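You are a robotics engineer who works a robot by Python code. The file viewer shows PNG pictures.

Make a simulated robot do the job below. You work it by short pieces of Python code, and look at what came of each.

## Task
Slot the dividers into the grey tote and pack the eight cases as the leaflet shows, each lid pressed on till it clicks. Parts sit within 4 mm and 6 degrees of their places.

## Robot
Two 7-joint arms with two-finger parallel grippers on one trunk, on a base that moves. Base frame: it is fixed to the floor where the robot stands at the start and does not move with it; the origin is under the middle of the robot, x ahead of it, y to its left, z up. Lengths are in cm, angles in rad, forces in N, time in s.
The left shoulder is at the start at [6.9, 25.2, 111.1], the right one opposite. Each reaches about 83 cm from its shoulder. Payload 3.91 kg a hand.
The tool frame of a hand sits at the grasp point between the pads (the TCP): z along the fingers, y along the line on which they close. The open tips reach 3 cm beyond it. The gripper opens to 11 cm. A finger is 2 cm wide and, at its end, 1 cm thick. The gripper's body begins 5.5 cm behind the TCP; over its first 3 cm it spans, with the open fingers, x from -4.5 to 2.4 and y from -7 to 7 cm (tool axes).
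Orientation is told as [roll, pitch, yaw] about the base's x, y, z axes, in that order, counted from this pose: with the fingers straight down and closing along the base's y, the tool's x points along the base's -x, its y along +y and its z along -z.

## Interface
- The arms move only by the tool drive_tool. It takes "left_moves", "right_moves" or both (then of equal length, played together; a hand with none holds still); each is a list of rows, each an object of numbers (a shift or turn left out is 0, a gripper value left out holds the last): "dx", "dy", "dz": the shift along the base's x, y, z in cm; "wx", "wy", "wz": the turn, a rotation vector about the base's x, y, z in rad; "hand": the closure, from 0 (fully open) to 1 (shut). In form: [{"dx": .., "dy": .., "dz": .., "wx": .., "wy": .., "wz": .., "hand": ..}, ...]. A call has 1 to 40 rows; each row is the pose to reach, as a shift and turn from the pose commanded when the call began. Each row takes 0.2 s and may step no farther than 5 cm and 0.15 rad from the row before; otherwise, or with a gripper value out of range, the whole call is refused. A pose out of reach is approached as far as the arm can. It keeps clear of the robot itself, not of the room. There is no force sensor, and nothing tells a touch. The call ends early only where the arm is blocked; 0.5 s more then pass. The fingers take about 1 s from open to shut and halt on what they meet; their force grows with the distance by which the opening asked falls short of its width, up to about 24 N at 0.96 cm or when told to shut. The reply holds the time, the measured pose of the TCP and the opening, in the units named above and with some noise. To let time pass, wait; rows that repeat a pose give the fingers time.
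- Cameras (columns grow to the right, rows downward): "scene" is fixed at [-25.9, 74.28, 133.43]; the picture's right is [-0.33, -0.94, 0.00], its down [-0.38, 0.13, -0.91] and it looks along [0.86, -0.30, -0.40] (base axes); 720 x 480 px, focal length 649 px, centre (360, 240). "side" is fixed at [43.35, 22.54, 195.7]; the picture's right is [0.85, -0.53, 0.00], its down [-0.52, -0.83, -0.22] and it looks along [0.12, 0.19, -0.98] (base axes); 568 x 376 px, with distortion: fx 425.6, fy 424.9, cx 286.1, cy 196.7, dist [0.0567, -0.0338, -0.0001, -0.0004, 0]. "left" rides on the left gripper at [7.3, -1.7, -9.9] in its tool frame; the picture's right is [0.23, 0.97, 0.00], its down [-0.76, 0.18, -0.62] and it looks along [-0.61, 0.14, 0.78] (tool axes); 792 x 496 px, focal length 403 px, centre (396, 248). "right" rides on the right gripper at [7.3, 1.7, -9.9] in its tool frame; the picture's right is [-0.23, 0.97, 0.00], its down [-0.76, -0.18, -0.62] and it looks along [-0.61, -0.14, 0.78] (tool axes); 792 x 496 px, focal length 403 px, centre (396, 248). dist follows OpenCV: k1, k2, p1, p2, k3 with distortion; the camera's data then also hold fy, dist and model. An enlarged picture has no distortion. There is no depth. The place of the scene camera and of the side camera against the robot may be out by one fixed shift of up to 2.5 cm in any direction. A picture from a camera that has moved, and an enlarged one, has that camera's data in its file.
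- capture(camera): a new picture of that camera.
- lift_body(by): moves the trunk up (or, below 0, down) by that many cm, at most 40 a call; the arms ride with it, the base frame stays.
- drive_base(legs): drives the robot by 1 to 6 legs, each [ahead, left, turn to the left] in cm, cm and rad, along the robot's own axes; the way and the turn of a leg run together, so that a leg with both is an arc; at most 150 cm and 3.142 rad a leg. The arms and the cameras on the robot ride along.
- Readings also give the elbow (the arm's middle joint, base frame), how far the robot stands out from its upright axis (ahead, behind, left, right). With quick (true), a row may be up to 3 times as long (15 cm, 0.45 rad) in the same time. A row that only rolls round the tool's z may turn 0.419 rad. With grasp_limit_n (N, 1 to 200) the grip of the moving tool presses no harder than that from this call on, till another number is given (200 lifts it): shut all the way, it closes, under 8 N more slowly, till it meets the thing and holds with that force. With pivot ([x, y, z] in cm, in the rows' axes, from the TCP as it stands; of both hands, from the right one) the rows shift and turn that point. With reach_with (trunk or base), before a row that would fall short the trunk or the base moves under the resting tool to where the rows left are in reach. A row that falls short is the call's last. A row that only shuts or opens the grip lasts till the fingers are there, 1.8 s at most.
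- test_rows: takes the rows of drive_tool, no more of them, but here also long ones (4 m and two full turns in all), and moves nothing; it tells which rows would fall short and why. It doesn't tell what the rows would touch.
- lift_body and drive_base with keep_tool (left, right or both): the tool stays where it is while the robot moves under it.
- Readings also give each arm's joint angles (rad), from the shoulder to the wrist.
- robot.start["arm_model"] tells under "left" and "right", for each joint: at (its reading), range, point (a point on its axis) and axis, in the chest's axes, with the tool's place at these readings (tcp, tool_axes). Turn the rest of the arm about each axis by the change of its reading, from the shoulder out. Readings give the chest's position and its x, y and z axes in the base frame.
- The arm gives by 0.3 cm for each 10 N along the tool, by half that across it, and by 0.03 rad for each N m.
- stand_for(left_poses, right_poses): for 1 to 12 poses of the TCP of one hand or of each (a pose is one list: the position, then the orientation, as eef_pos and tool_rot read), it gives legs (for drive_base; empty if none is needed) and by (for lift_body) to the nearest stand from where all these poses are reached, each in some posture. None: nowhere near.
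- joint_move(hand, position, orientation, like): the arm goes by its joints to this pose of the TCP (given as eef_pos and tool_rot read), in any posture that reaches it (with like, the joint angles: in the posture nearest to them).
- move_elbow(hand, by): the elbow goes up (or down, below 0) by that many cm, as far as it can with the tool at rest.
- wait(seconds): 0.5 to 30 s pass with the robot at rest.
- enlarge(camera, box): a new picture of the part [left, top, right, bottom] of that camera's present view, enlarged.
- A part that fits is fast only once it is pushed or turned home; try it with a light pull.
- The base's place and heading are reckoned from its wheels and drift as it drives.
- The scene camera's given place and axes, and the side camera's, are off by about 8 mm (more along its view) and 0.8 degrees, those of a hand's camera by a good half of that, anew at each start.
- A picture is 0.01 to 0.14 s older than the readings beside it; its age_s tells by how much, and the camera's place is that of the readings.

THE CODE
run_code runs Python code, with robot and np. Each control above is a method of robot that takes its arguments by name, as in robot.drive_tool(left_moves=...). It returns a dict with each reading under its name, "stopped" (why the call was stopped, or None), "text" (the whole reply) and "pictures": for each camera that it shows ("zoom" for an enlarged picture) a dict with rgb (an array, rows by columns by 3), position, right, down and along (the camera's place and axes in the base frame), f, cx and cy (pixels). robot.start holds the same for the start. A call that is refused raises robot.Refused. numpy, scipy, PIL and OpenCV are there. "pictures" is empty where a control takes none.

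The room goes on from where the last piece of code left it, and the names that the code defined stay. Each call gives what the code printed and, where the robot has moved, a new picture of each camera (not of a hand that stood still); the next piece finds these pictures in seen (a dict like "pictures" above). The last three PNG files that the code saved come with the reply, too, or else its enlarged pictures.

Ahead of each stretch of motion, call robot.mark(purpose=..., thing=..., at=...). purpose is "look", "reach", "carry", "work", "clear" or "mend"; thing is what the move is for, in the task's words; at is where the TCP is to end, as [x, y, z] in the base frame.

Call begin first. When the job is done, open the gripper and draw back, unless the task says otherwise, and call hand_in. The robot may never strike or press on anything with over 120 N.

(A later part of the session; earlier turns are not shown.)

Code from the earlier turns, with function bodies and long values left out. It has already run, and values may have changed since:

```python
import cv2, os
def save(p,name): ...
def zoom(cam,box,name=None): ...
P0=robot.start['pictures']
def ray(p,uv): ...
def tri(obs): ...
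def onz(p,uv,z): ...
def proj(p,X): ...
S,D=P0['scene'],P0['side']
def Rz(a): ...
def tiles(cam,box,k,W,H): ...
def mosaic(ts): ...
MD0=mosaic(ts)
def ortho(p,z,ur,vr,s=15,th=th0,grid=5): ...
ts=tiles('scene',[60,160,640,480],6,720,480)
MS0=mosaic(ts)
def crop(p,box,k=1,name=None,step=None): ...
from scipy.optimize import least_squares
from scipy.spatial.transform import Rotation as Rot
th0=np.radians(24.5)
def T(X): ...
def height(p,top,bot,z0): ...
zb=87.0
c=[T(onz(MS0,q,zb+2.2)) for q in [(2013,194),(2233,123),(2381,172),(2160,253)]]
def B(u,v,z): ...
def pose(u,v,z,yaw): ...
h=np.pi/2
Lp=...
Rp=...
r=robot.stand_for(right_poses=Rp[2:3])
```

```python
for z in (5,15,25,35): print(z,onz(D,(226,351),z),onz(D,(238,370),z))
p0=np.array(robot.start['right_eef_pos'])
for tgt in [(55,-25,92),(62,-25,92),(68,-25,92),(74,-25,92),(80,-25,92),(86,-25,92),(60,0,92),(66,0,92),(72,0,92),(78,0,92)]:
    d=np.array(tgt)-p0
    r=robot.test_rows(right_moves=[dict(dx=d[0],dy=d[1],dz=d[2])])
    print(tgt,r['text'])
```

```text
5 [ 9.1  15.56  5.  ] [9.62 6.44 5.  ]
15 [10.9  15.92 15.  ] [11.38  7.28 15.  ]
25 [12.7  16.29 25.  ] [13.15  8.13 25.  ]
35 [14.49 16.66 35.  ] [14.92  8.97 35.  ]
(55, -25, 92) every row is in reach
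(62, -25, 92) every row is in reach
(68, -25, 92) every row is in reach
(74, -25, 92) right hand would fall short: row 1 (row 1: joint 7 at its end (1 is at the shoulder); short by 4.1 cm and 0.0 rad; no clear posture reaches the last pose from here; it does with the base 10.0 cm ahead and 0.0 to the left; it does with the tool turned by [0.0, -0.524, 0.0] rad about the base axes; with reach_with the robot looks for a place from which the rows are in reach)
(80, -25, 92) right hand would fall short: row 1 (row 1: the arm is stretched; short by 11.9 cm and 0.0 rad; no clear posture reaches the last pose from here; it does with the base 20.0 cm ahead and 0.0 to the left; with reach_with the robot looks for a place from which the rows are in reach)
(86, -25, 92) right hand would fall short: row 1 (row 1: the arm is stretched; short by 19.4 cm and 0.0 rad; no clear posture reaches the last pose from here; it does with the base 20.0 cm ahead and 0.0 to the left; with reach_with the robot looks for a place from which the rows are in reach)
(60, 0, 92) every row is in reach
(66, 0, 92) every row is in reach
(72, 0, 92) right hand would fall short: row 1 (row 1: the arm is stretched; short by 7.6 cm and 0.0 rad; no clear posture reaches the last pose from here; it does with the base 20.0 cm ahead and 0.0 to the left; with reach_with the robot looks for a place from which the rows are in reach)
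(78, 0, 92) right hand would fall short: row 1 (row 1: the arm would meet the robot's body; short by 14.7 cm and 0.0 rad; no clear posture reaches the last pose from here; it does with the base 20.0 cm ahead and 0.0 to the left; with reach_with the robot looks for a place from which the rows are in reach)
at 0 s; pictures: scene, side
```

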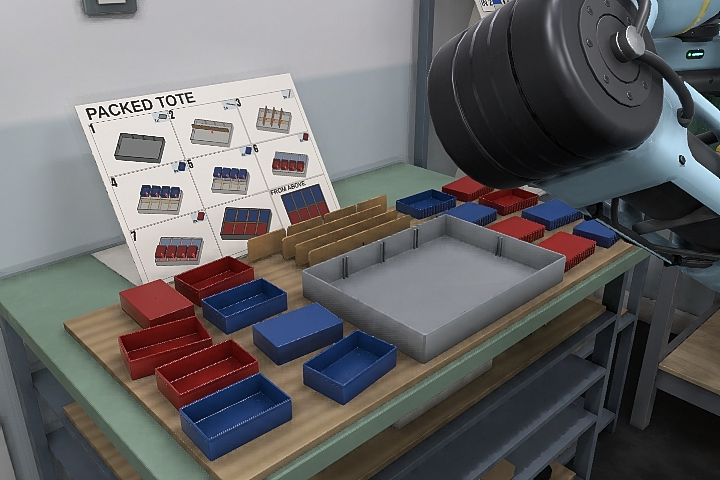

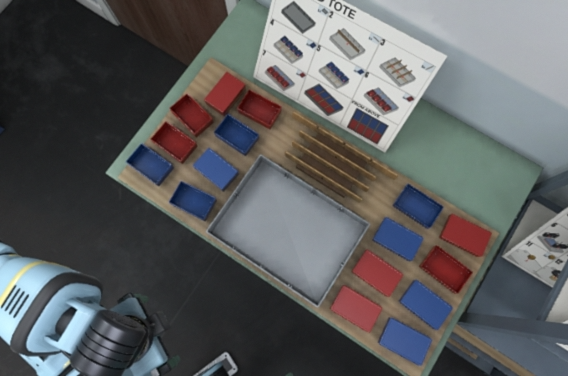

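```python
L=P0['left'];R=P0['right']
for z in (10,20,30,50,80): print(z,onz(L,(428,11),z),onz(L,(384,0),z),onz(L,(442,0),z))
print(proj(D,[[26,30,20],[26,-30,20],[30,0,20],[20,20,20],[0,30,20],[25,25,0]]))
zoom('left',[300,0,564,165],'a.png')
zoom('side',[130,280,290,376],'b.png')
zoom('scene',[300,240,720,480],'c.png')
```

```text
10 [28.33 39.66 10.  ] [28.51 28.32 10.  ] [25.24 42.4  10.  ]
20 [27.1  38.66 20.  ] [27.26 28.29 20.  ] [24.28 41.17 20.  ]
30 [25.87 37.67 30.  ] [26.02 28.27 30.  ] [23.31 39.94 30.  ]
50 [23.41 35.68 50.  ] [23.53 28.21 50.  ] [21.38 37.49 50.  ]
80 [19.72 32.7  80.  ] [19.8  28.14 80.  ] [18.48 33.8  80.  ]
[[239.4  299.56]
 [321.58 441.96]
 [287.7  361.89]
 [239.14 330.21]
 [181.94 336.23]
 [248.01 309.9 ]]
at 0 s; pictures: a.png, b.png, c.png
```

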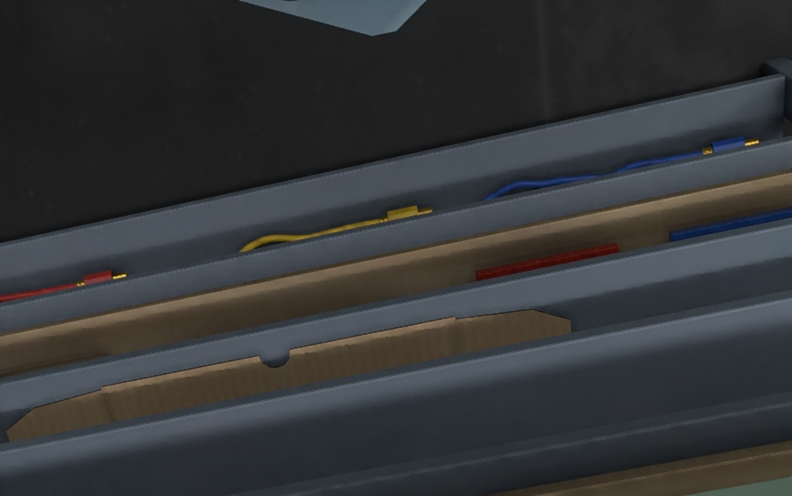

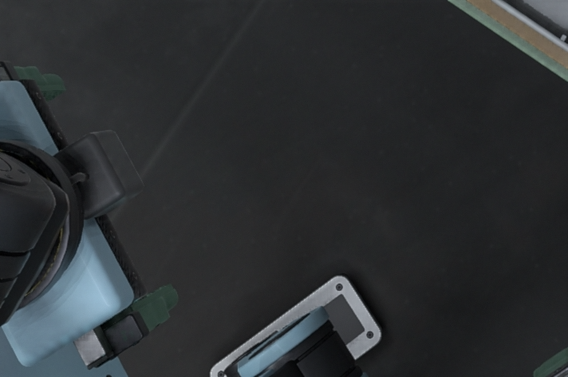

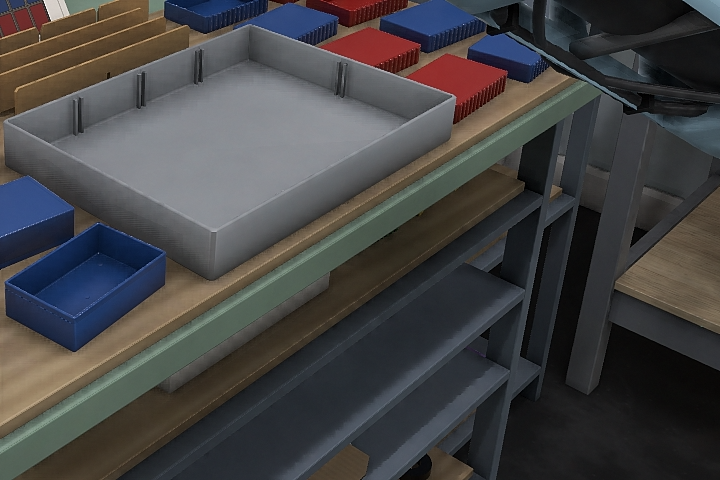

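```python
import time
from scipy.ndimage import map_coordinates, gaussian_filter1d
for m in (MS0,MD0): m['cx']-=0.5;m['cy']-=0.5
def camR(p): return np.stack([p['right'],p['down'],p['along']],1)
def adj(p,c):
    q=dict(p);Rm=Rot.from_rotvec(c[3:6]).as_matrix()@camR(p)
    q['position']=np.array(p['position'])+c[:3];q['right'],q['down'],q['along']=Rm.T;return q
def chroma(p,col):
    key='ch_'+col
    if key not in p:
        a=p['rgb'].astype(np.float32);r,g,b=a[...,0],a[...,1],a[...,2];s=r+g+b+20
        p[key]={'r':lambda:(r-g)/s*3,'b':lambda:(b-r)/s*3,'w':lambda:(r-b)/s*3,'l':lambda:np.log(s)}[col]()
    return p[key]
def find_edges(p,img,X,Tg,Out,w,pol=-1,sig=1.0,thr=0.02):
    # X points, Tg tangents, Out outward dirs (3D); returns mask, found px, normals
    a=proj(p,X);t=proj(p,X+Tg*0.05)-a;t/=np.linalg.norm(t,axis=1,keepdims=True)
    n=np.stack([t[:,1],-t[:,0]],1);o=proj(p,X+Out*0.05)-a
    n*=np.sign((n*o).sum(1))[:,None]
    s=np.arange(-w-3,w+3.01,0.5)
    pr=0
    for k in (-2,-1,0,1,2):
        q=a[:,None]+n[:,None]*s[None,:,None]+t[:,None]*k
        pr=pr+map_coordinates(img,[q[...,1],q[...,0]],order=1,mode='nearest')/5
    g=gaussian_filter1d(pr,sig*2,axis=1,order=1)*2
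    g=np.abs(g) if pol==0 else g*pol
    gg=g.copy();gg[:,:6]=-9;gg[:,-6:]=-9
    i=gg.argmax(1);r=np.arange(len(a));y0,y1,y2=g[r,i-1],g[r,i],g[r,i+1]
    d=np.clip(0.5*(y0-y2)/np.minimum(y0-2*y1+y2,-1e-9),-1,1)
    H,W=img.shape
    ok=(y1>thr)&(y1>=y0)&(y1>=y2)&(a[:,0]>4)&(a[:,0]<W-5)&(a[:,1]>4)&(a[:,1]<H-5)
    return ok,a+n*(s[i]+d*0.5)[:,None],n
def box_sil(camloc,L,W,H,r=0.25,n=12):
    # box: x in +-L/2,y in +-W/2,z in 0..H ; returns descriptors (sx,sy,sz,ox,oy,oz) X=s*(L,W,H)+o
    Dsc=[];Tg=[];Out=[];c=camloc
    vis={}
    for ax,sg in [(0,1),(1,1),(0,-1),(1,-1)]:
        half=(L,W)[ax]/2;oth=(W,L)[ax]
        v=sg*c[ax]>half;vis[(ax,sg)]=v
        for zz,fv in ((1,c[2]>H),(0,c[2]<0)):
            if v!=fv:
                for t in np.linspace(-0.5+0.6/oth,0.5-0.6/oth,n):
                    s=np.zeros(6);s[ax]=sg*0.5;s[1-ax]=t;s[2]=zz
                    tg=np.zeros(3);tg[1-ax]=1;o=np.zeros(3);o[ax]=sg;o[2]=1 if zz else -1
                    Dsc.append(s);Tg.append(tg);Out.append(o)
    for sx in (1,-1):
        for sy in (1,-1):
            if vis[(0,sx)]!=vis[(1,sy)]:
                cc=np.array([sx*(L/2-r),sy*(W/2-r)]);d=c[:2]-cc;d/=np.linalg.norm(d);nn=np.array([-d[1],d[0]])
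                if nn@[sx,sy]<0: nn=-nn
                for t in np.linspace(0.25,0.7,max(3,n//4)):
                    Dsc.append(np.array([sx*.5,sy*.5,t,-sx*r+nn[0]*r,-sy*r+nn[1]*r,0]));Tg.append(np.array([0,0,1.]));Out.append(np.array([nn[0],nn[1],0]))
    return np.array(Dsc),np.array(Tg),np.array(Out)
def draw_box(im,p,c,Rm,L,W,H,col=(0,255,0),off=(0,0),k=1):
    v=np.array([[sx*L/2,sy*W/2,z] for z in (0,H) for sx,sy in [(1,1),(1,-1),(-1,-1),(-1,1)]])@Rm.T+c
    q=(proj(p,v)-off)*k
    for i,j in [(0,1),(1,2),(2,3),(3,0),(4,5),(5,6),(6,7),(7,4),(0,4),(1,5),(2,6),(3,7)]:
        cv2.line(im,tuple(int(x*16) for x in q[i]),tuple(int(x*16) for x in q[j]),col,1,cv2.LINE_AA,4)
# initial layout from the ortho picture (24 deg frame, px at 14/cm)
def o2(px,py,z=90.5,zt=89.7):
    X=Rz(np.radians(24))@np.array([95-py/14,62-px/14,z]);return onz(MD0,proj(MD0,X)[0],zt)
init={'cR_flip':(228,168,0,'r'),'cR1':(370,148,95,'r'),'cB1':(359,278,90,'b'),'cR2':(175,307,78,'r'),'cR3':(185,429,88,'r'),'cB_flip':(373,428,84,'b'),'cB2':(165,546,89,'b'),'cB3':(376,569,98,'b'),
'lB_flip':(1047,139,90,'b'),'lR1':(1232,138,96,'r'),'lB1':(1048,279,93,'b'),'lR_flip':(1235,277,86,'r'),'lR2':(1049,419,90,'r'),'lB2':(1236,418,86,'b'),'lR3':(1050,559,94,'r'),'lB3':(1236,558,96,'b')}
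names=list(init)
obj={}
for k,(px,py,a,col) in init.items():
    X=o2(px,py,zt=89.7 if k[0]=='c' else 89.1);obj[k]=[X[0],X[1],np.radians(24+a)]
dimc=[9.9,6.25,2.75];diml=[10.6,6.9,2.1]
im=MD0['rgb'].copy();im2=MS0['rgb'].copy()
for k in names:
    x,y,a=obj[k]
    draw_box(im,MD0,np.array([x,y,87.]),Rz(a),*(dimc if k[0]=='c' else diml));draw_box(im2,MS0,np.array([x,y,87.]),Rz(a),*(dimc if k[0]=='c' else diml))
save(cv2.resize(im,None,fx=.6,fy=.6,interpolation=cv2.INTER_AREA),'a.png');save(cv2.resize(im2,None,fx=.45,fy=.45,interpolation=cv2.INTER_AREA),'b.png')
```

```text
at 0 s; pictures: a.png, b.png
```

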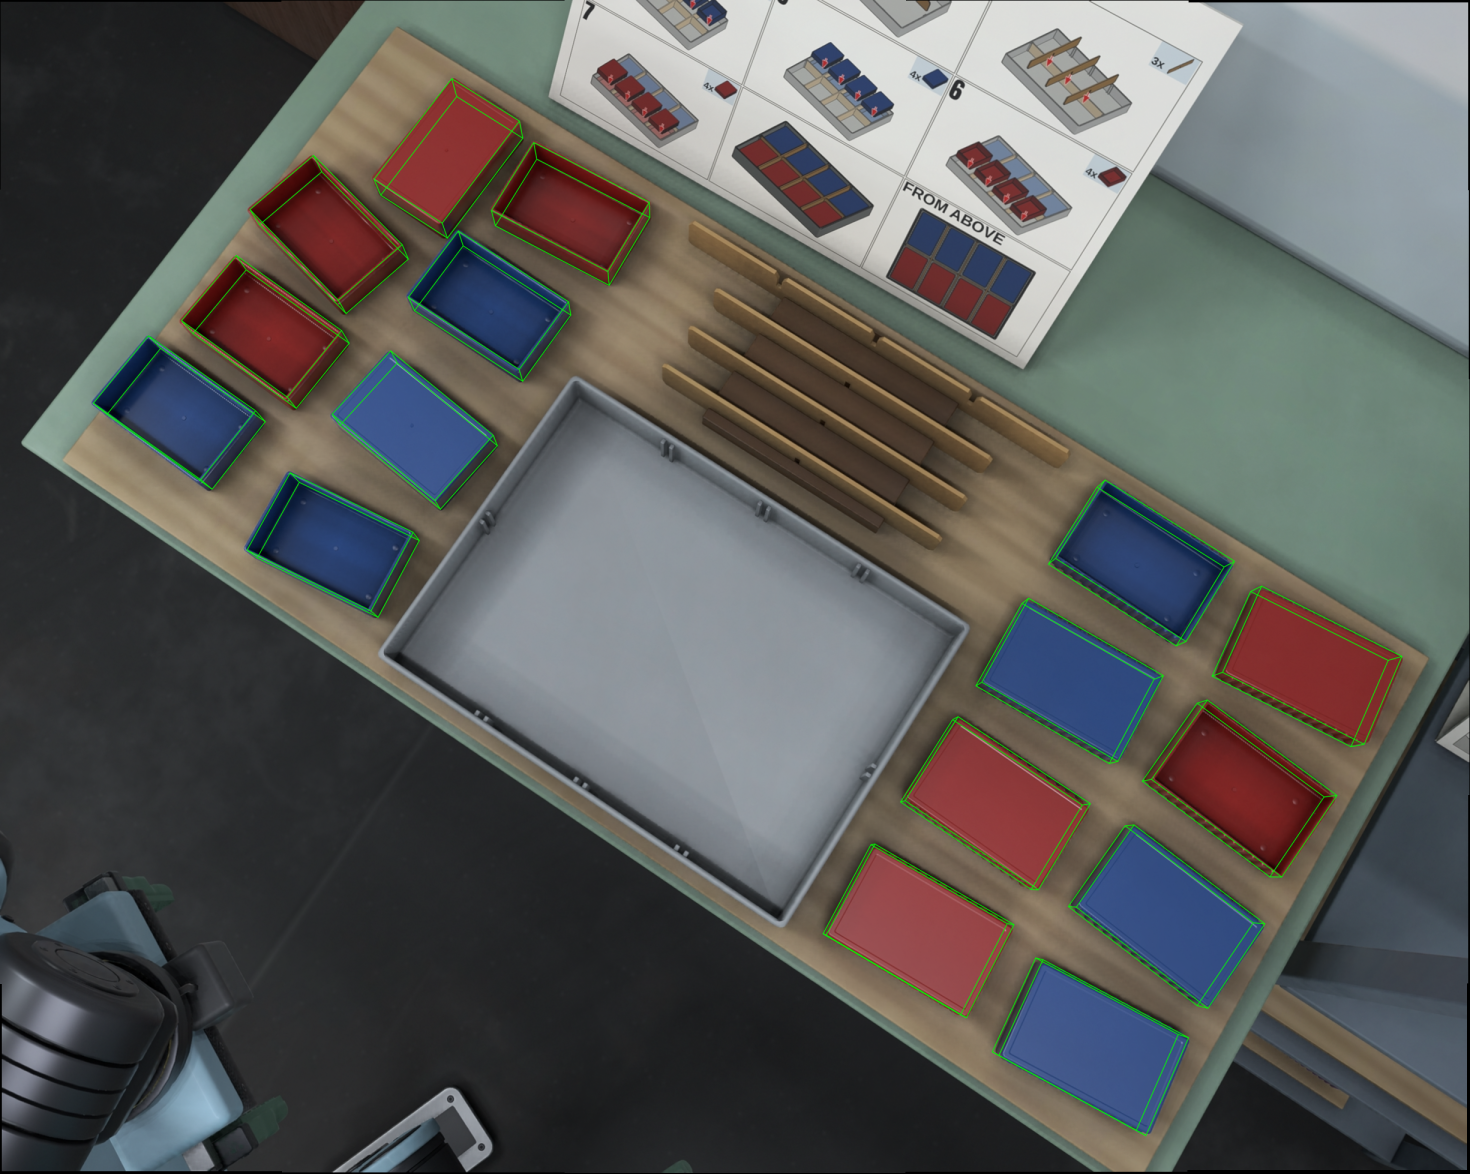

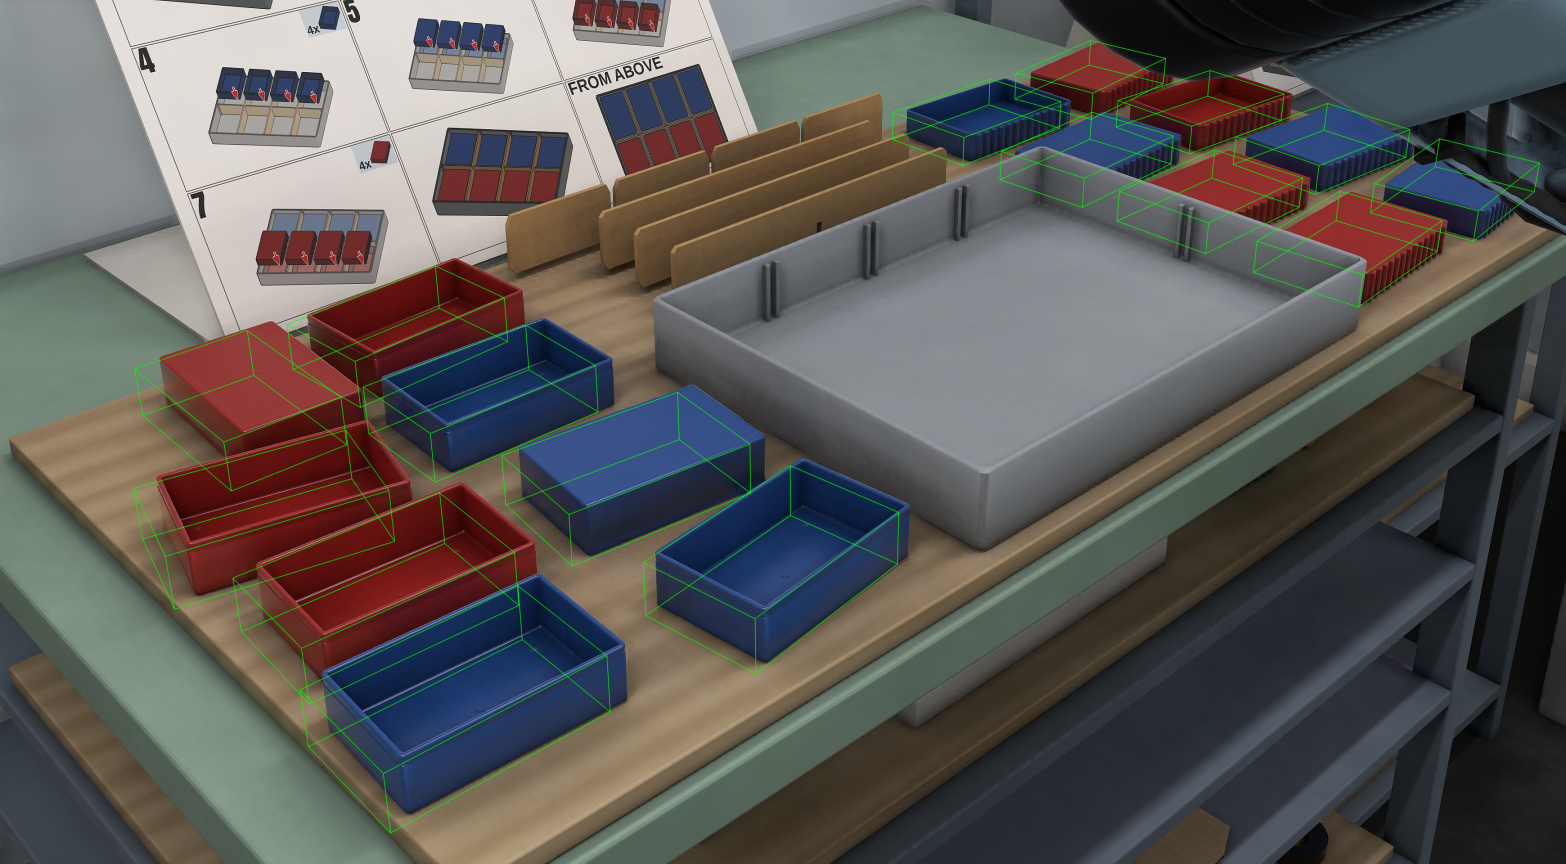

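```python
ZB=87.0
def corner(k,sx,sy,z):
    x,y,a=obj[k];L,W,H=dimc if k[0]=='c' else diml
    return np.array([x,y,ZB])+Rz(a)@np.array([sx*L/2,sy*W/2,z*H])
cor=[(corner('cB2',1,1,1),(893,1684)),(corner('cB2',-1,1,1),(1390,1432)),(corner('cB2',1,-1,1),(714,1497)),(corner('lB_flip',1,1,1),(2160,253)),(corner('lB_flip',-1,1,1),(2381,172)),(corner('lB2',1,1,1),(2942,363)),(corner('cR_flip',1,1,1),(160/.45,357/.45)),(corner('cR1',-1,1,1),(523/.45,291/.45)),(corner('cB3',1,1,1),(766/.45,612/.45))]
f=lambda c:np.concatenate([proj(adj(MS0,c),X)[0]-q for X,q in cor]+[c[:3]*3,c[3:]*200])
r=least_squares(f,np.zeros(6));print(r.x,r.fun);cS=r.x;cD=np.zeros(6)
def unpack(x):
    return x[:6],x[6:12],x[12:15],x[15:18],{k:x[18+3*i:21+3*i] for i,k in enumerate(names)}
x=np.concatenate([cS,cD,dimc,diml]+[obj[k] for k in names])
for m in (MS0,MD0):
    for col in 'rb': chroma(m,col)
for it,w in enumerate([12,8,5,4,3]):
    cS,cD,dc,dl,ob=unpack(x);data=[]
    for ci,p in enumerate((adj(MS0,cS),adj(MD0,cD))):
        for k in names:
            d=dc if k[0]=='c' else dl;c=np.array([*ob[k][:2],ZB]);Rm=Rz(ob[k][2])
            Ds,Tg,Out=box_sil((p['position']-c)@Rm,*d)
            X=(Ds[:,:3]*d+Ds[:,3:])@Rm.T+c
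            ok,q,n=find_edges(p,chroma(p,init[k][3]),X,Tg@Rm.T,Out@Rm.T,w,thr=0.04)
            data.append((ci,k,Ds[ok],q[ok],n[ok]))
    def f(x):
        cS,cD,dc,dl,ob=unpack(x);ps=(adj(MS0,cS),adj(MD0,cD));out=[]
        for ci,k,Ds,q,n in data:
            d=dc if k[0]=='c' else dl
            X=(Ds[:,:3]*d+Ds[:,3:])@Rz(ob[k][2]).T+[*ob[k][:2],ZB]
            out.append(((proj(ps[ci],X)-q)*n).sum(1))
        out+=[cS[:3]/0.8,cS[3:]/0.01,cD[:3]/0.1,cD[3:]/[0.01,0.01,0.001]]
        return np.concatenate(out)
    r=least_squares(f,x,loss='soft_l1',f_scale=1.0,x_scale='jac');x=r.x
    print(len(r.fun),np.median(abs(r.fun)),x[:12]*([1]*3+[57.3]*3+[1]*3+[57.3]*3),x[12:18])
cS,cD,dimc,diml,obj=unpack(x)
MS=adj(MS0,cS);MD=adj(MD0,cD)
for k in names: print(k,T([*obj[k][:2],0]),np.degrees(obj[k][2]-th0).round(1))
im2=MS0['rgb'].copy()
for k in names:
    xx,y,a=obj[k];draw_box(im2,MS,np.array([xx,y,87.]),Rz(a),*(dimc if k[0]=='c' else diml))
save(im2[650:1850,300:2100],'a.png');save(im2[50:750,1950:3450],'b.png')
```

```text
[-0.62  0.17  2.46  0.01  0.03  0.01] [  6.79   5.15 -10.32   2.05   6.17   6.27   4.75  18.44  -1.86  18.41   3.01 -22.31  -0.8   -7.02  -5.36 -15.52  -2.56  -5.42  -1.87   0.51   7.39   1.09
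   5.09   1.82]
1361 1.0638660754025522 [-0.31 -1.03  0.81  0.34  0.54  0.32  0.    0.01  0.   -0.65 -0.09 -0.01] [10.04  6.36  2.66 10.44  6.65  2.49]
1395 0.8519894823968315 [-0.44 -1.23  0.56  0.28  0.44  0.3   0.01  0.01  0.01 -0.77  0.02 -0.01] [10.07  6.37  2.62 10.41  6.65  2.54]
1340 0.7334834200169098 [-0.38 -1.2   0.53  0.25  0.42  0.31  0.01  0.01  0.   -0.75 -0.03 -0.01] [10.08  6.4   2.61 10.41  6.64  2.55]
1300 0.7238186144866792 [-0.42 -1.02  0.61  0.31  0.42  0.36  0.01  0.01  0.   -0.62 -0.08 -0.01] [10.1   6.43  2.61 10.47  6.63  2.53]
1282 0.6959615148741674 [-0.35 -0.97  0.63  0.32  0.42  0.38  0.01  0.01 -0.   -0.59 -0.13 -0.01] [10.11  6.43  2.6  10.5   6.63  2.53]
cR_flip [83.28 44.07  0.  ] -2.1
cR1 [84.67 33.88  0.  ] 93.7
cB1 [75.3  34.82  0.  ] 88.6
cR2 [73.29 48.02  0.  ] 77.2
cR3 [64.52 47.31  0.  ] 87.2
cB_flip [64.48 33.9   0.  ] 83.9
cB2 [56.27 48.84  0.  ] 87.2
cB3 [54.41 33.89  0.  ] 96.8
lB_flip [ 85.15 -14.87   0.  ] 88.4
lR1 [ 85.16 -28.37   0.  ] 96.4
lB1 [ 75.03 -14.89   0.  ] 93.3
lR_flip [ 75.04 -28.38   0.  ] 85.8
lR2 [ 64.97 -14.89   0.  ] 88.4
lB2 [ 65.   -28.39   0.  ] 85.5
lR3 [ 54.77 -14.89   0.  ] 92.1
lB3 [ 54.65 -28.44   0.  ] 95.1
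at 0 s; pictures: a.png, b.png
```

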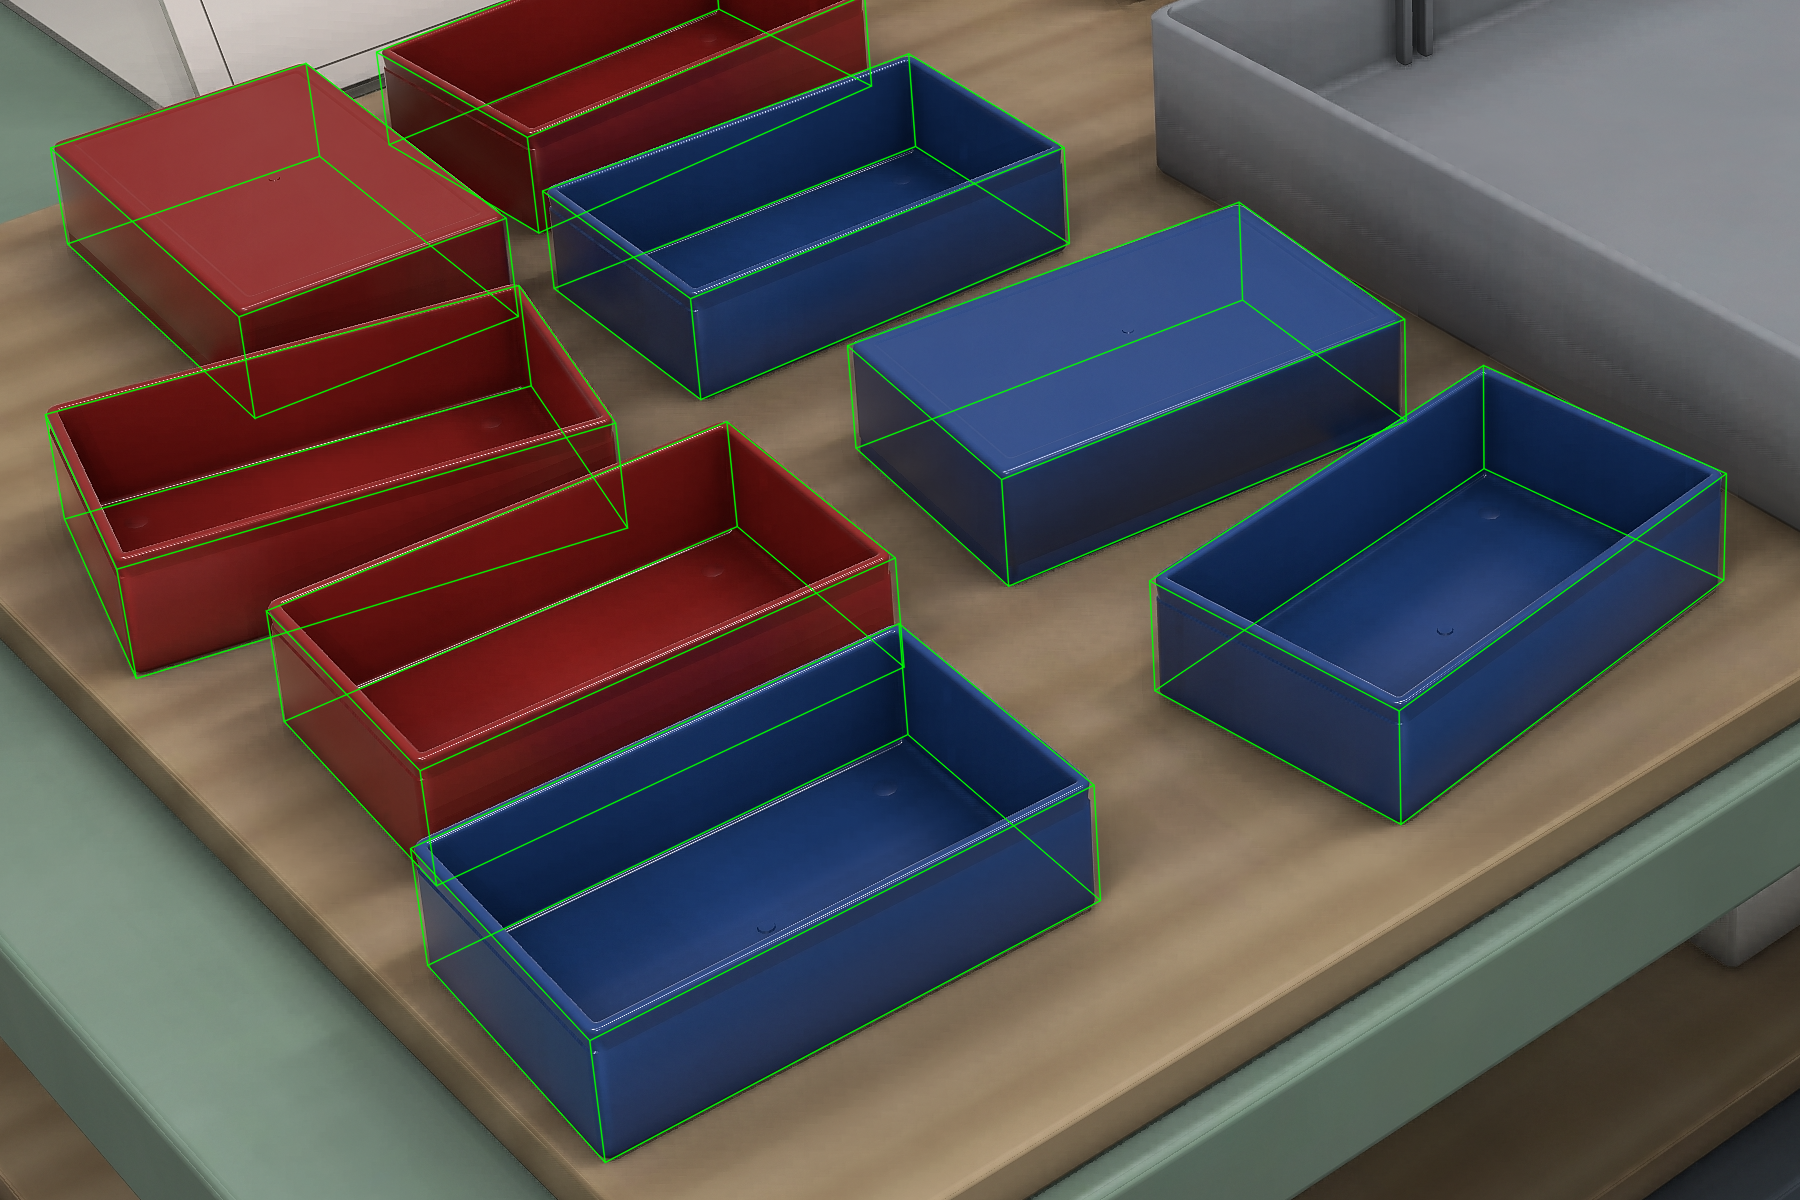

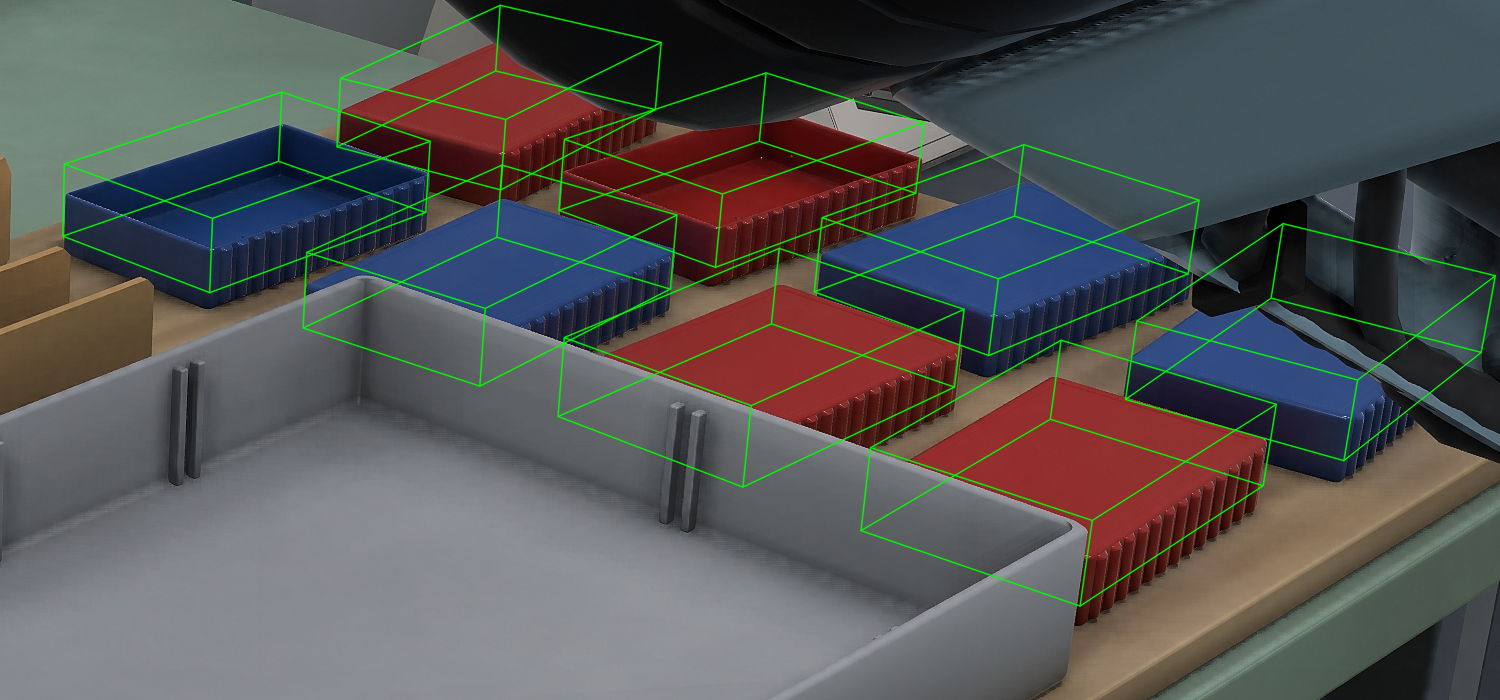

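```python
man=[('cB2',1,1,1,(893,1684)),('cB2',-1,1,1,(1390,1432)),('cB2',1,-1,1,(714,1497)),('cB2',1,1,0,(905,1810)),('lB_flip',1,1,1,(2160,253)),('lB_flip',1,1,0,(2160,309)),('lB_flip',-1,1,1,(2381,172)),('lB_flip',-1,-1,1,(2233,123)),('lB2',1,1,1,(2942,363)),('lB2',1,1,0,(2937,428)),('lB3',1,1,1,(3292,416)),('lB3',1,1,0,(3286,483)),('cR_flip',1,1,1,(352,798)),('cR1',-1,1,1,(1165,646)),('cB3',1,1,1,(1700,1358))]
x[15:18]=[10.5,6.8,2.05]
for it,w in enumerate([5,5,8,5,4,3]):
    cS,cD,dc,dl,ob=unpack(x);data=[]
    for ci,p in enumerate((adj(MS0,cS),adj(MD0,cD))):
        if ci==0 and it<2: continue
        for k in names:
            d=dc if k[0]=='c' else dl;c=np.array([*ob[k][:2],ZB]);Rm=Rz(ob[k][2])
            Ds,Tg,Out=box_sil((p['position']-c)@Rm,*d)
            X=(Ds[:,:3]*d+Ds[:,3:])@Rm.T+c
            ok,q,n=find_edges(p,chroma(p,init[k][3]),X,Tg@Rm.T,Out@Rm.T,w,thr=0.04)
            data.append((ci,k,Ds[ok],q[ok],n[ok]))
    def f(x):
        cS,cD,dc,dl,ob=unpack(x);ps=(adj(MS0,cS),adj(MD0,cD));out=[]
        for ci,k,Ds,q,n in data:
            d=dc if k[0]=='c' else dl
            X=(Ds[:,:3]*d+Ds[:,3:])@Rz(ob[k][2]).T+[*ob[k][:2],ZB]
            out.append(((proj(ps[ci],X)-q)*n).sum(1))
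        if it<2:
            for k,sx,sy,z,q in man:
                d=dc if k[0]=='c' else dl
                out.append(4*(proj(ps[0],Rz(ob[k][2])@(np.array([sx/2,sy/2,z])*d)+[*ob[k][:2],ZB])[0]-q))
        out+=[cS[:3]/0.8,cS[3:]/0.01,cD[:3]/0.1,cD[3:]/[0.01,0.01,0.001]]
        return np.concatenate(out)
    r=least_squares(f,x,loss='soft_l1',f_scale=1.0,x_scale='jac');x=r.x
    print(len(r.fun),np.median(abs(r.fun)),x[:12]*([1]*3+[57.3]*3+[1]*3+[57.3]*3),x[12:18])
cS,cD,dimc,diml,obj=unpack(x)
MS=adj(MS0,cS);MD=adj(MD0,cD)
for k in names: print(k,T([*obj[k][:2],0]),np.degrees(obj[k][2]-th0).round(1))
im2=MS0['rgb'].copy()
for k in names:
    xx,y,a=obj[k];draw_box(im2,MS,np.array([xx,y,87.]),Rz(a),*(dimc if k[0]=='c' else diml))
save(im2[50:750,1950:3450],'b.png')
save(ortho(MD,91.5,(47,92),(-8,30),s=26,th=th0,grid=1),'a.png')
save(ortho(MS,91.5,(47,92),(-8,30),s=26,th=th0,grid=1),'c.png')
```

```text
865 0.6150165647044922 [-1.18  1.4   2.44  1.02  1.23  0.49  0.01 -0.01 -0.02  0.73 -0.08 -0.  ] [10.22  6.48  2.63 10.56  6.73  2.17]
886 0.621796311449129 [-1.26  1.71  2.51  1.01  1.23  0.47  0.01 -0.01 -0.02  0.86 -0.08 -0.  ] [10.24  6.48  2.63 10.56  6.74  2.19]
1142 0.69288851714916 [-0.77  0.52  1.57  1.19  0.87  0.41  0.01 -0.01 -0.01  0.39 -0.07 -0.  ] [10.22  6.42  2.54 10.56  6.77  1.92]
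1146 0.6278597647308768 [-0.66  0.5   1.56  1.25  0.84  0.45  0.01 -0.01 -0.02  0.42 -0.17 -0.  ] [10.23  6.45  2.53 10.59  6.79  1.84]
1138 0.6419585260902587 [-0.7   0.62  1.55  1.29  0.8   0.49  0.01 -0.01 -0.02  0.51 -0.2  -0.  ] [10.23  6.47  2.52 10.62  6.8   1.8 ]
1098 0.5576015123750844 [-0.79  0.78  1.62  1.33  0.8   0.52  0.01 -0.01 -0.02  0.61 -0.21 -0.  ] [10.25  6.48  2.53 10.63  6.79  1.81]
cR_flip [84.71 46.53  0.  ] -2.0
cR1 [86.11 36.16  0.  ] 94.3
cB1 [76.62 37.09  0.  ] 88.9
cR2 [74.61 50.46  0.  ] 77.4
cR3 [65.73 49.74  0.  ] 87.1
cB_flip [65.77 36.06  0.  ] 83.9
cB2 [57.3  51.26  0.  ] 87.6
cB3 [55.53 36.06  0.  ] 97.1
lB_flip [ 86.37 -12.97   0.  ] 88.1
lR1 [ 86.32 -26.45   0.  ] 95.7
lB1 [ 76.25 -12.98   0.  ] 93.0
lR_flip [ 76.11 -26.45   0.  ] 85.1
lR2 [ 66.11 -12.97   0.  ] 88.2
lB2 [ 66.04 -26.49   0.  ] 85.0
lR3 [ 55.82 -12.95   0.  ] 93.7
lB3 [ 55.79 -26.42   0.  ] 95.7
at 0 s; pictures: b.png, a.png, c.png
```

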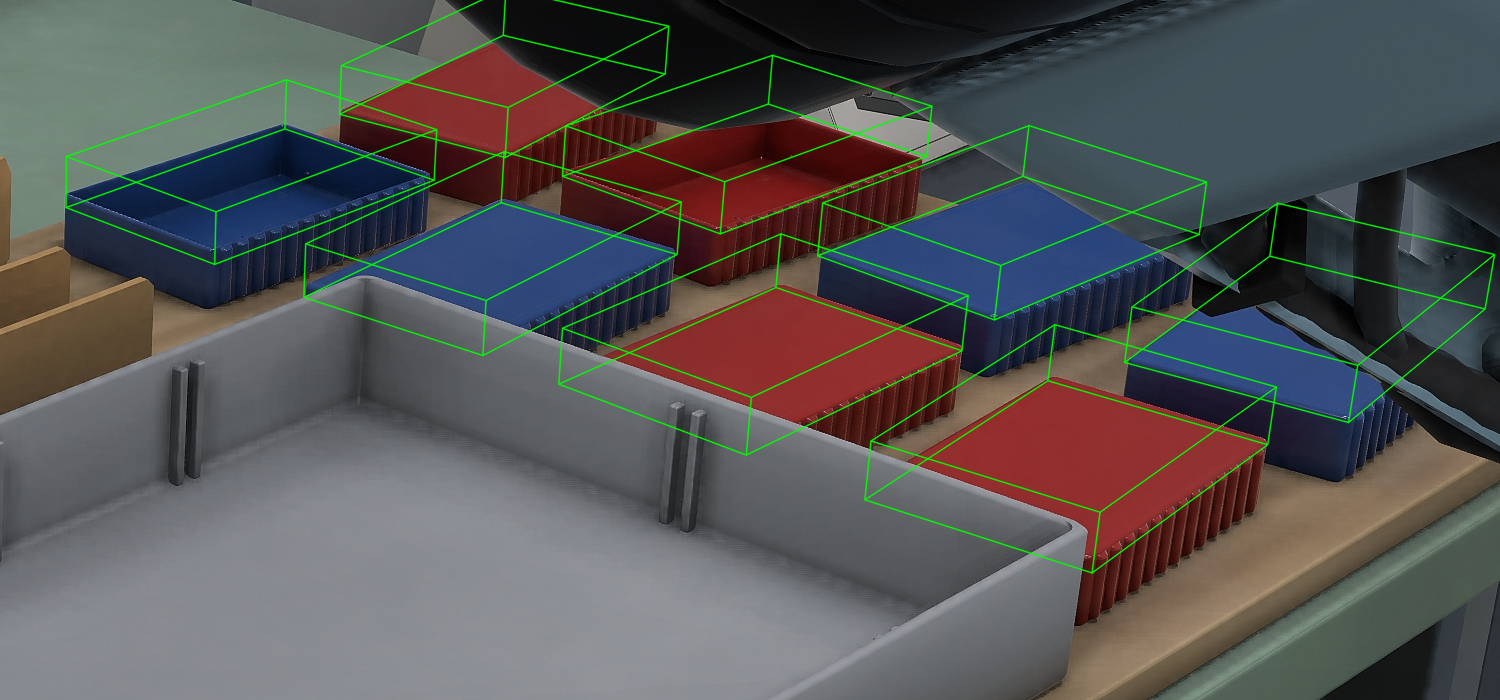

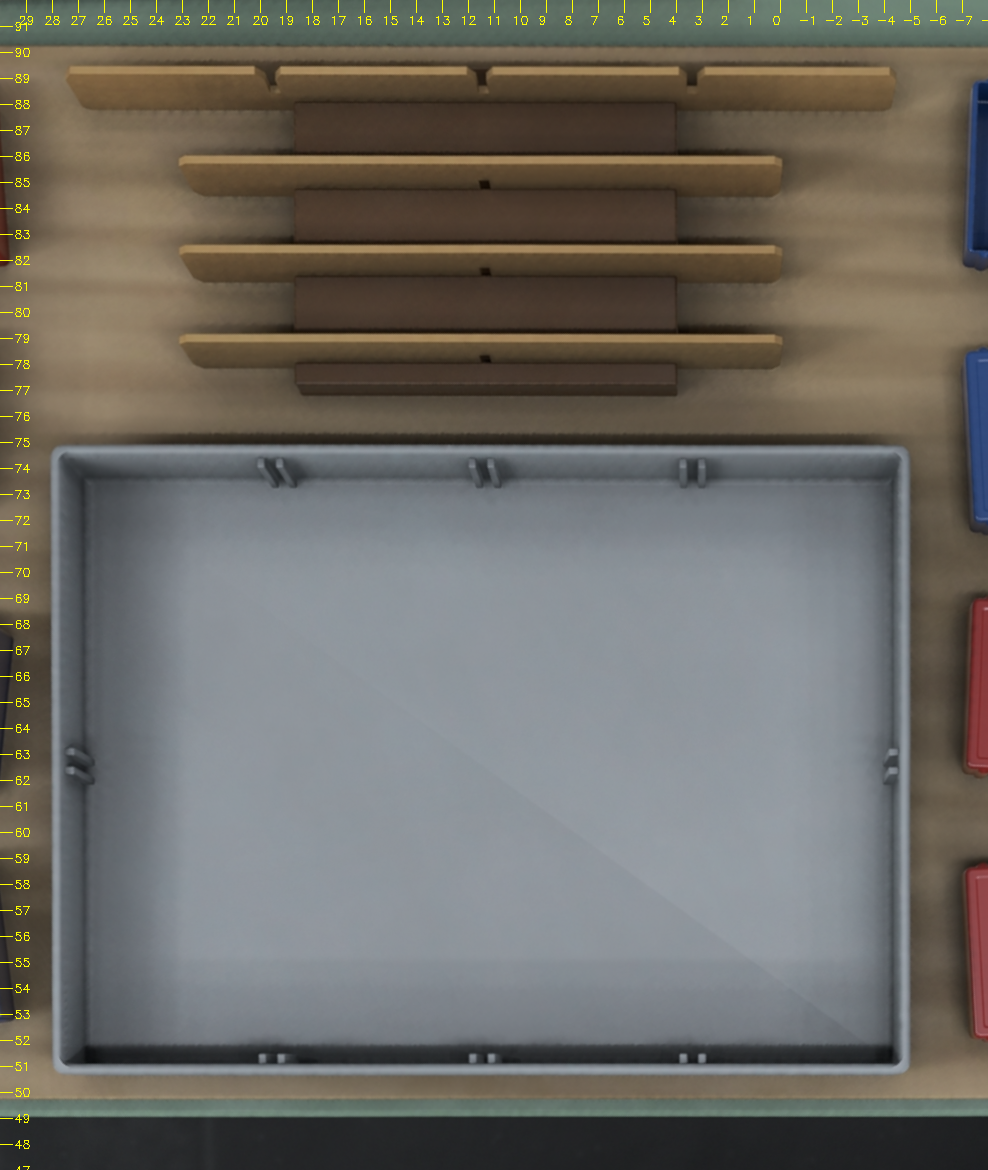

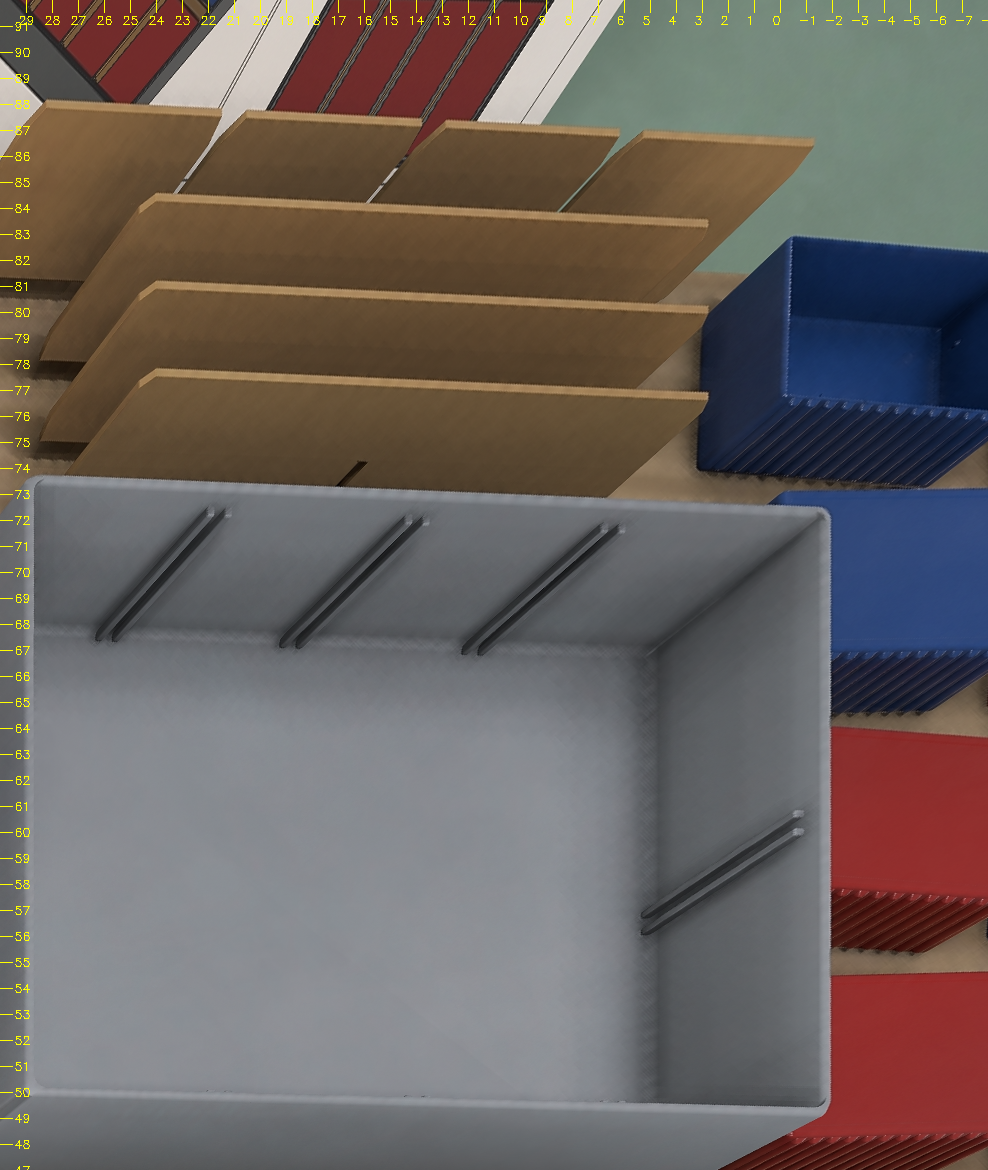

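```python
# take silhouettes of the overhead view as the reference, then solve the oblique camera on points
cS,cD,dc,dl,ob=unpack(x)
dataD=[d for d in data if d[0]==1]
def unpack2(x): return unpack(x[1:])+(x[0],)
def resid(x,data,useman):
    cS,cD,dc,dl,ob,zb=unpack2(x);ps=(adj(MS0,cS),adj(MD0,cD));out=[]
    for ci,k,Ds,q,n in data:
        d=dc if k[0]=='c' else dl
        X=(Ds[:,:3]*d+Ds[:,3:])@Rz(ob[k][2]).T+[*ob[k][:2],zb]
        out.append(((proj(ps[ci],X)-q)*n).sum(1))
    if useman:
        for k,sx,sy,z,q in man:
            d=dc if k[0]=='c' else dl
            out.append(useman*(proj(ps[0],Rz(ob[k][2])@(np.array([sx/2,sy/2,z])*d)+[*ob[k][:2],zb])[0]-q))
    out+=[cS[:3]/0.5,cS[3:]/0.01,cD[:3]/0.5,cD[3:]/0.01]
    return np.concatenate(out)
x2=np.r_[87.,x]
r=least_squares(resid,x2,args=(dataD,1.0),method='lm');x2=r.x
print(r.status,x2[0],x2[1:13]*([1]*3+[57.3]*3+[1]*3+[57.3]*3),x2[13:19]);print(r.fun[-12-2*len(man):-12].reshape(-1,2))
```

```text
2 85.42512717888626 [-0.41  0.89  1.12  0.65  1.16  0.79  0.41 -0.89 -1.12  0.83 -0.68  0.15] [10.3   6.49  2.58 10.62  6.76  2.28]
[[ -0.96   6.74]
 [  0.56   1.63]
 [  2.07   2.34]
 [  2.5   -3.25]
 [  2.86   8.44]
 [  0.37  17.8 ]
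 [  0.52  10.93]
 [  1.26   8.84]
 [  2.16 -35.16]
 [ -1.69 -32.51]
 [  1.75  14.  ]
 [ -4.6   17.92]
 [ -0.63  -6.4 ]
 [ -2.69 -10.34]
 [ -3.38  -1.18]]
at 0 s; pictures: none, as the robot has not moved
```

```python
man=[(k,sx,sy,z,(q[0],q[1]+(50 if k in('lB_flip','lB3') else 0))) for k,sx,sy,z,q in man]
r=least_squares(resid,x2,args=(dataD,1.0),method='lm');x2=r.x
print(r.status,x2[0],x2[1:13]*([1]*3+[57.3]*3+[1]*3+[57.3]*3),x2[13:19]);print(r.fun[-12-2*len(man):-12])
for it,w in enumerate([8,5,4,3]):
    cS,cD,dc,dl,ob,zb=unpack2(x2);data=[]
    for ci,p in enumerate((adj(MS0,cS),adj(MD0,cD))):
        for k in names:
            d=dc if k[0]=='c' else dl;c=np.array([*ob[k][:2],zb]);Rm=Rz(ob[k][2])
            Ds,Tg,Out=box_sil((p['position']-c)@Rm,*d)
            X=(Ds[:,:3]*d+Ds[:,3:])@Rm.T+c
            ok,q,n=find_edges(p,chroma(p,init[k][3]),X,Tg@Rm.T,Out@Rm.T,w,thr=0.04)
            data.append((ci,k,Ds[ok],q[ok],n[ok]))
    r=least_squares(resid,x2,args=(data,0),loss='soft_l1',x_scale='jac');x2=r.x
    print(len(r.fun),np.median(abs(r.fun)),x2[0],x2[1:13]*([1]*3+[57.3]*3+[1]*3+[57.3]*3),x2[13:19])
cS,cD,dimc,diml,obj,ZB=unpack2(x2)
MS=adj(MS0,cS);MD=adj(MD0,cD)
for k in names: print(k,T([*obj[k][:2],0]),np.degrees(obj[k][2]-th0).round(1))
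im2=MS0['rgb'].copy()
for k in names:
    xx,y,a=obj[k];draw_box(im2,MS,np.array([xx,y,ZB]),Rz(a),*(dimc if k[0]=='c' else diml))
save(im2[50:750,1950:3450],'b.png')
save(ortho(MD,ZB+4.5,(47,92),(-8,30),s=26,th=th0,grid=1),'a.png')
save(ortho(MS,ZB+4.5,(47,92),(-8,30),s=26,th=th0,grid=1),'c.png')
```

```text
2 87.3887569031307 [-0.37  0.67  0.9   0.03  0.22  0.56  0.37 -0.67 -0.9   0.71 -0.14  0.06] [10.07  6.36  2.67 10.46  6.67  2.04]
[-1.28  0.93  1.49  0.09 -1.55 -0.37  1.71  0.31  2.92 -3.4   0.43  0.45  0.73  1.86  0.74  0.16  0.11  1.65 -2.93 -1.49  2.36  1.01 -2.8  -1.03 -0.19 -0.38
 -1.    1.88 -0.3  -1.69]
1505 0.6003360483018267 86.85845206286206 [-0.46  0.6   0.4  -0.14  0.22  0.35  0.46 -0.6  -0.4   0.27 -0.02 -0.09] [10.12  6.4   2.69 10.54  6.71  2.  ]
1485 0.5379537704947689 87.06133590536379 [-0.38  0.53  0.49 -0.12  0.22  0.37  0.38 -0.53 -0.49  0.28 -0.03 -0.09] [10.1   6.4   2.68 10.55  6.71  1.99]
1490 0.484487432351381 87.33696592242589 [-0.25  0.45  0.62 -0.1   0.22  0.41  0.25 -0.45 -0.62  0.32 -0.06 -0.07] [10.07  6.39  2.67 10.54  6.69  1.98]
1471 0.43639101594136703 87.4705531021613 [-0.23  0.42  0.69 -0.09  0.22  0.41  0.23 -0.42 -0.69  0.35 -0.04 -0.07] [10.06  6.39  2.66 10.52  6.68  1.98]
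cR_flip [83.8  45.07  0.  ] -2.1
cR1 [85.2  34.86  0.  ] 94.0
cB1 [75.85 35.8   0.  ] 88.7
cR2 [73.85 49.    0.  ] 77.3
cR3 [65.1 48.3  0. ] 87.1
cB_flip [65.07 34.87  0.  ] 84.0
cB2 [56.8  49.83  0.  ] 87.5
cB3 [55.04 34.85  0.  ] 97.0
lB_flip [ 85.46 -13.58   0.  ] 88.1
lR1 [ 85.37 -26.91   0.  ] 95.9
lB1 [ 75.37 -13.58   0.  ] 93.1
lR_flip [ 75.36 -26.92   0.  ] 84.8
lR2 [ 65.35 -13.58   0.  ] 87.7
lB2 [ 65.31 -26.89   0.  ] 85.1
lR3 [ 55.25 -13.57   0.  ] 93.3
lB3 [ 55.21 -26.89   0.  ] 95.6
at 0 s; pictures: b.png, a.png, c.png
```

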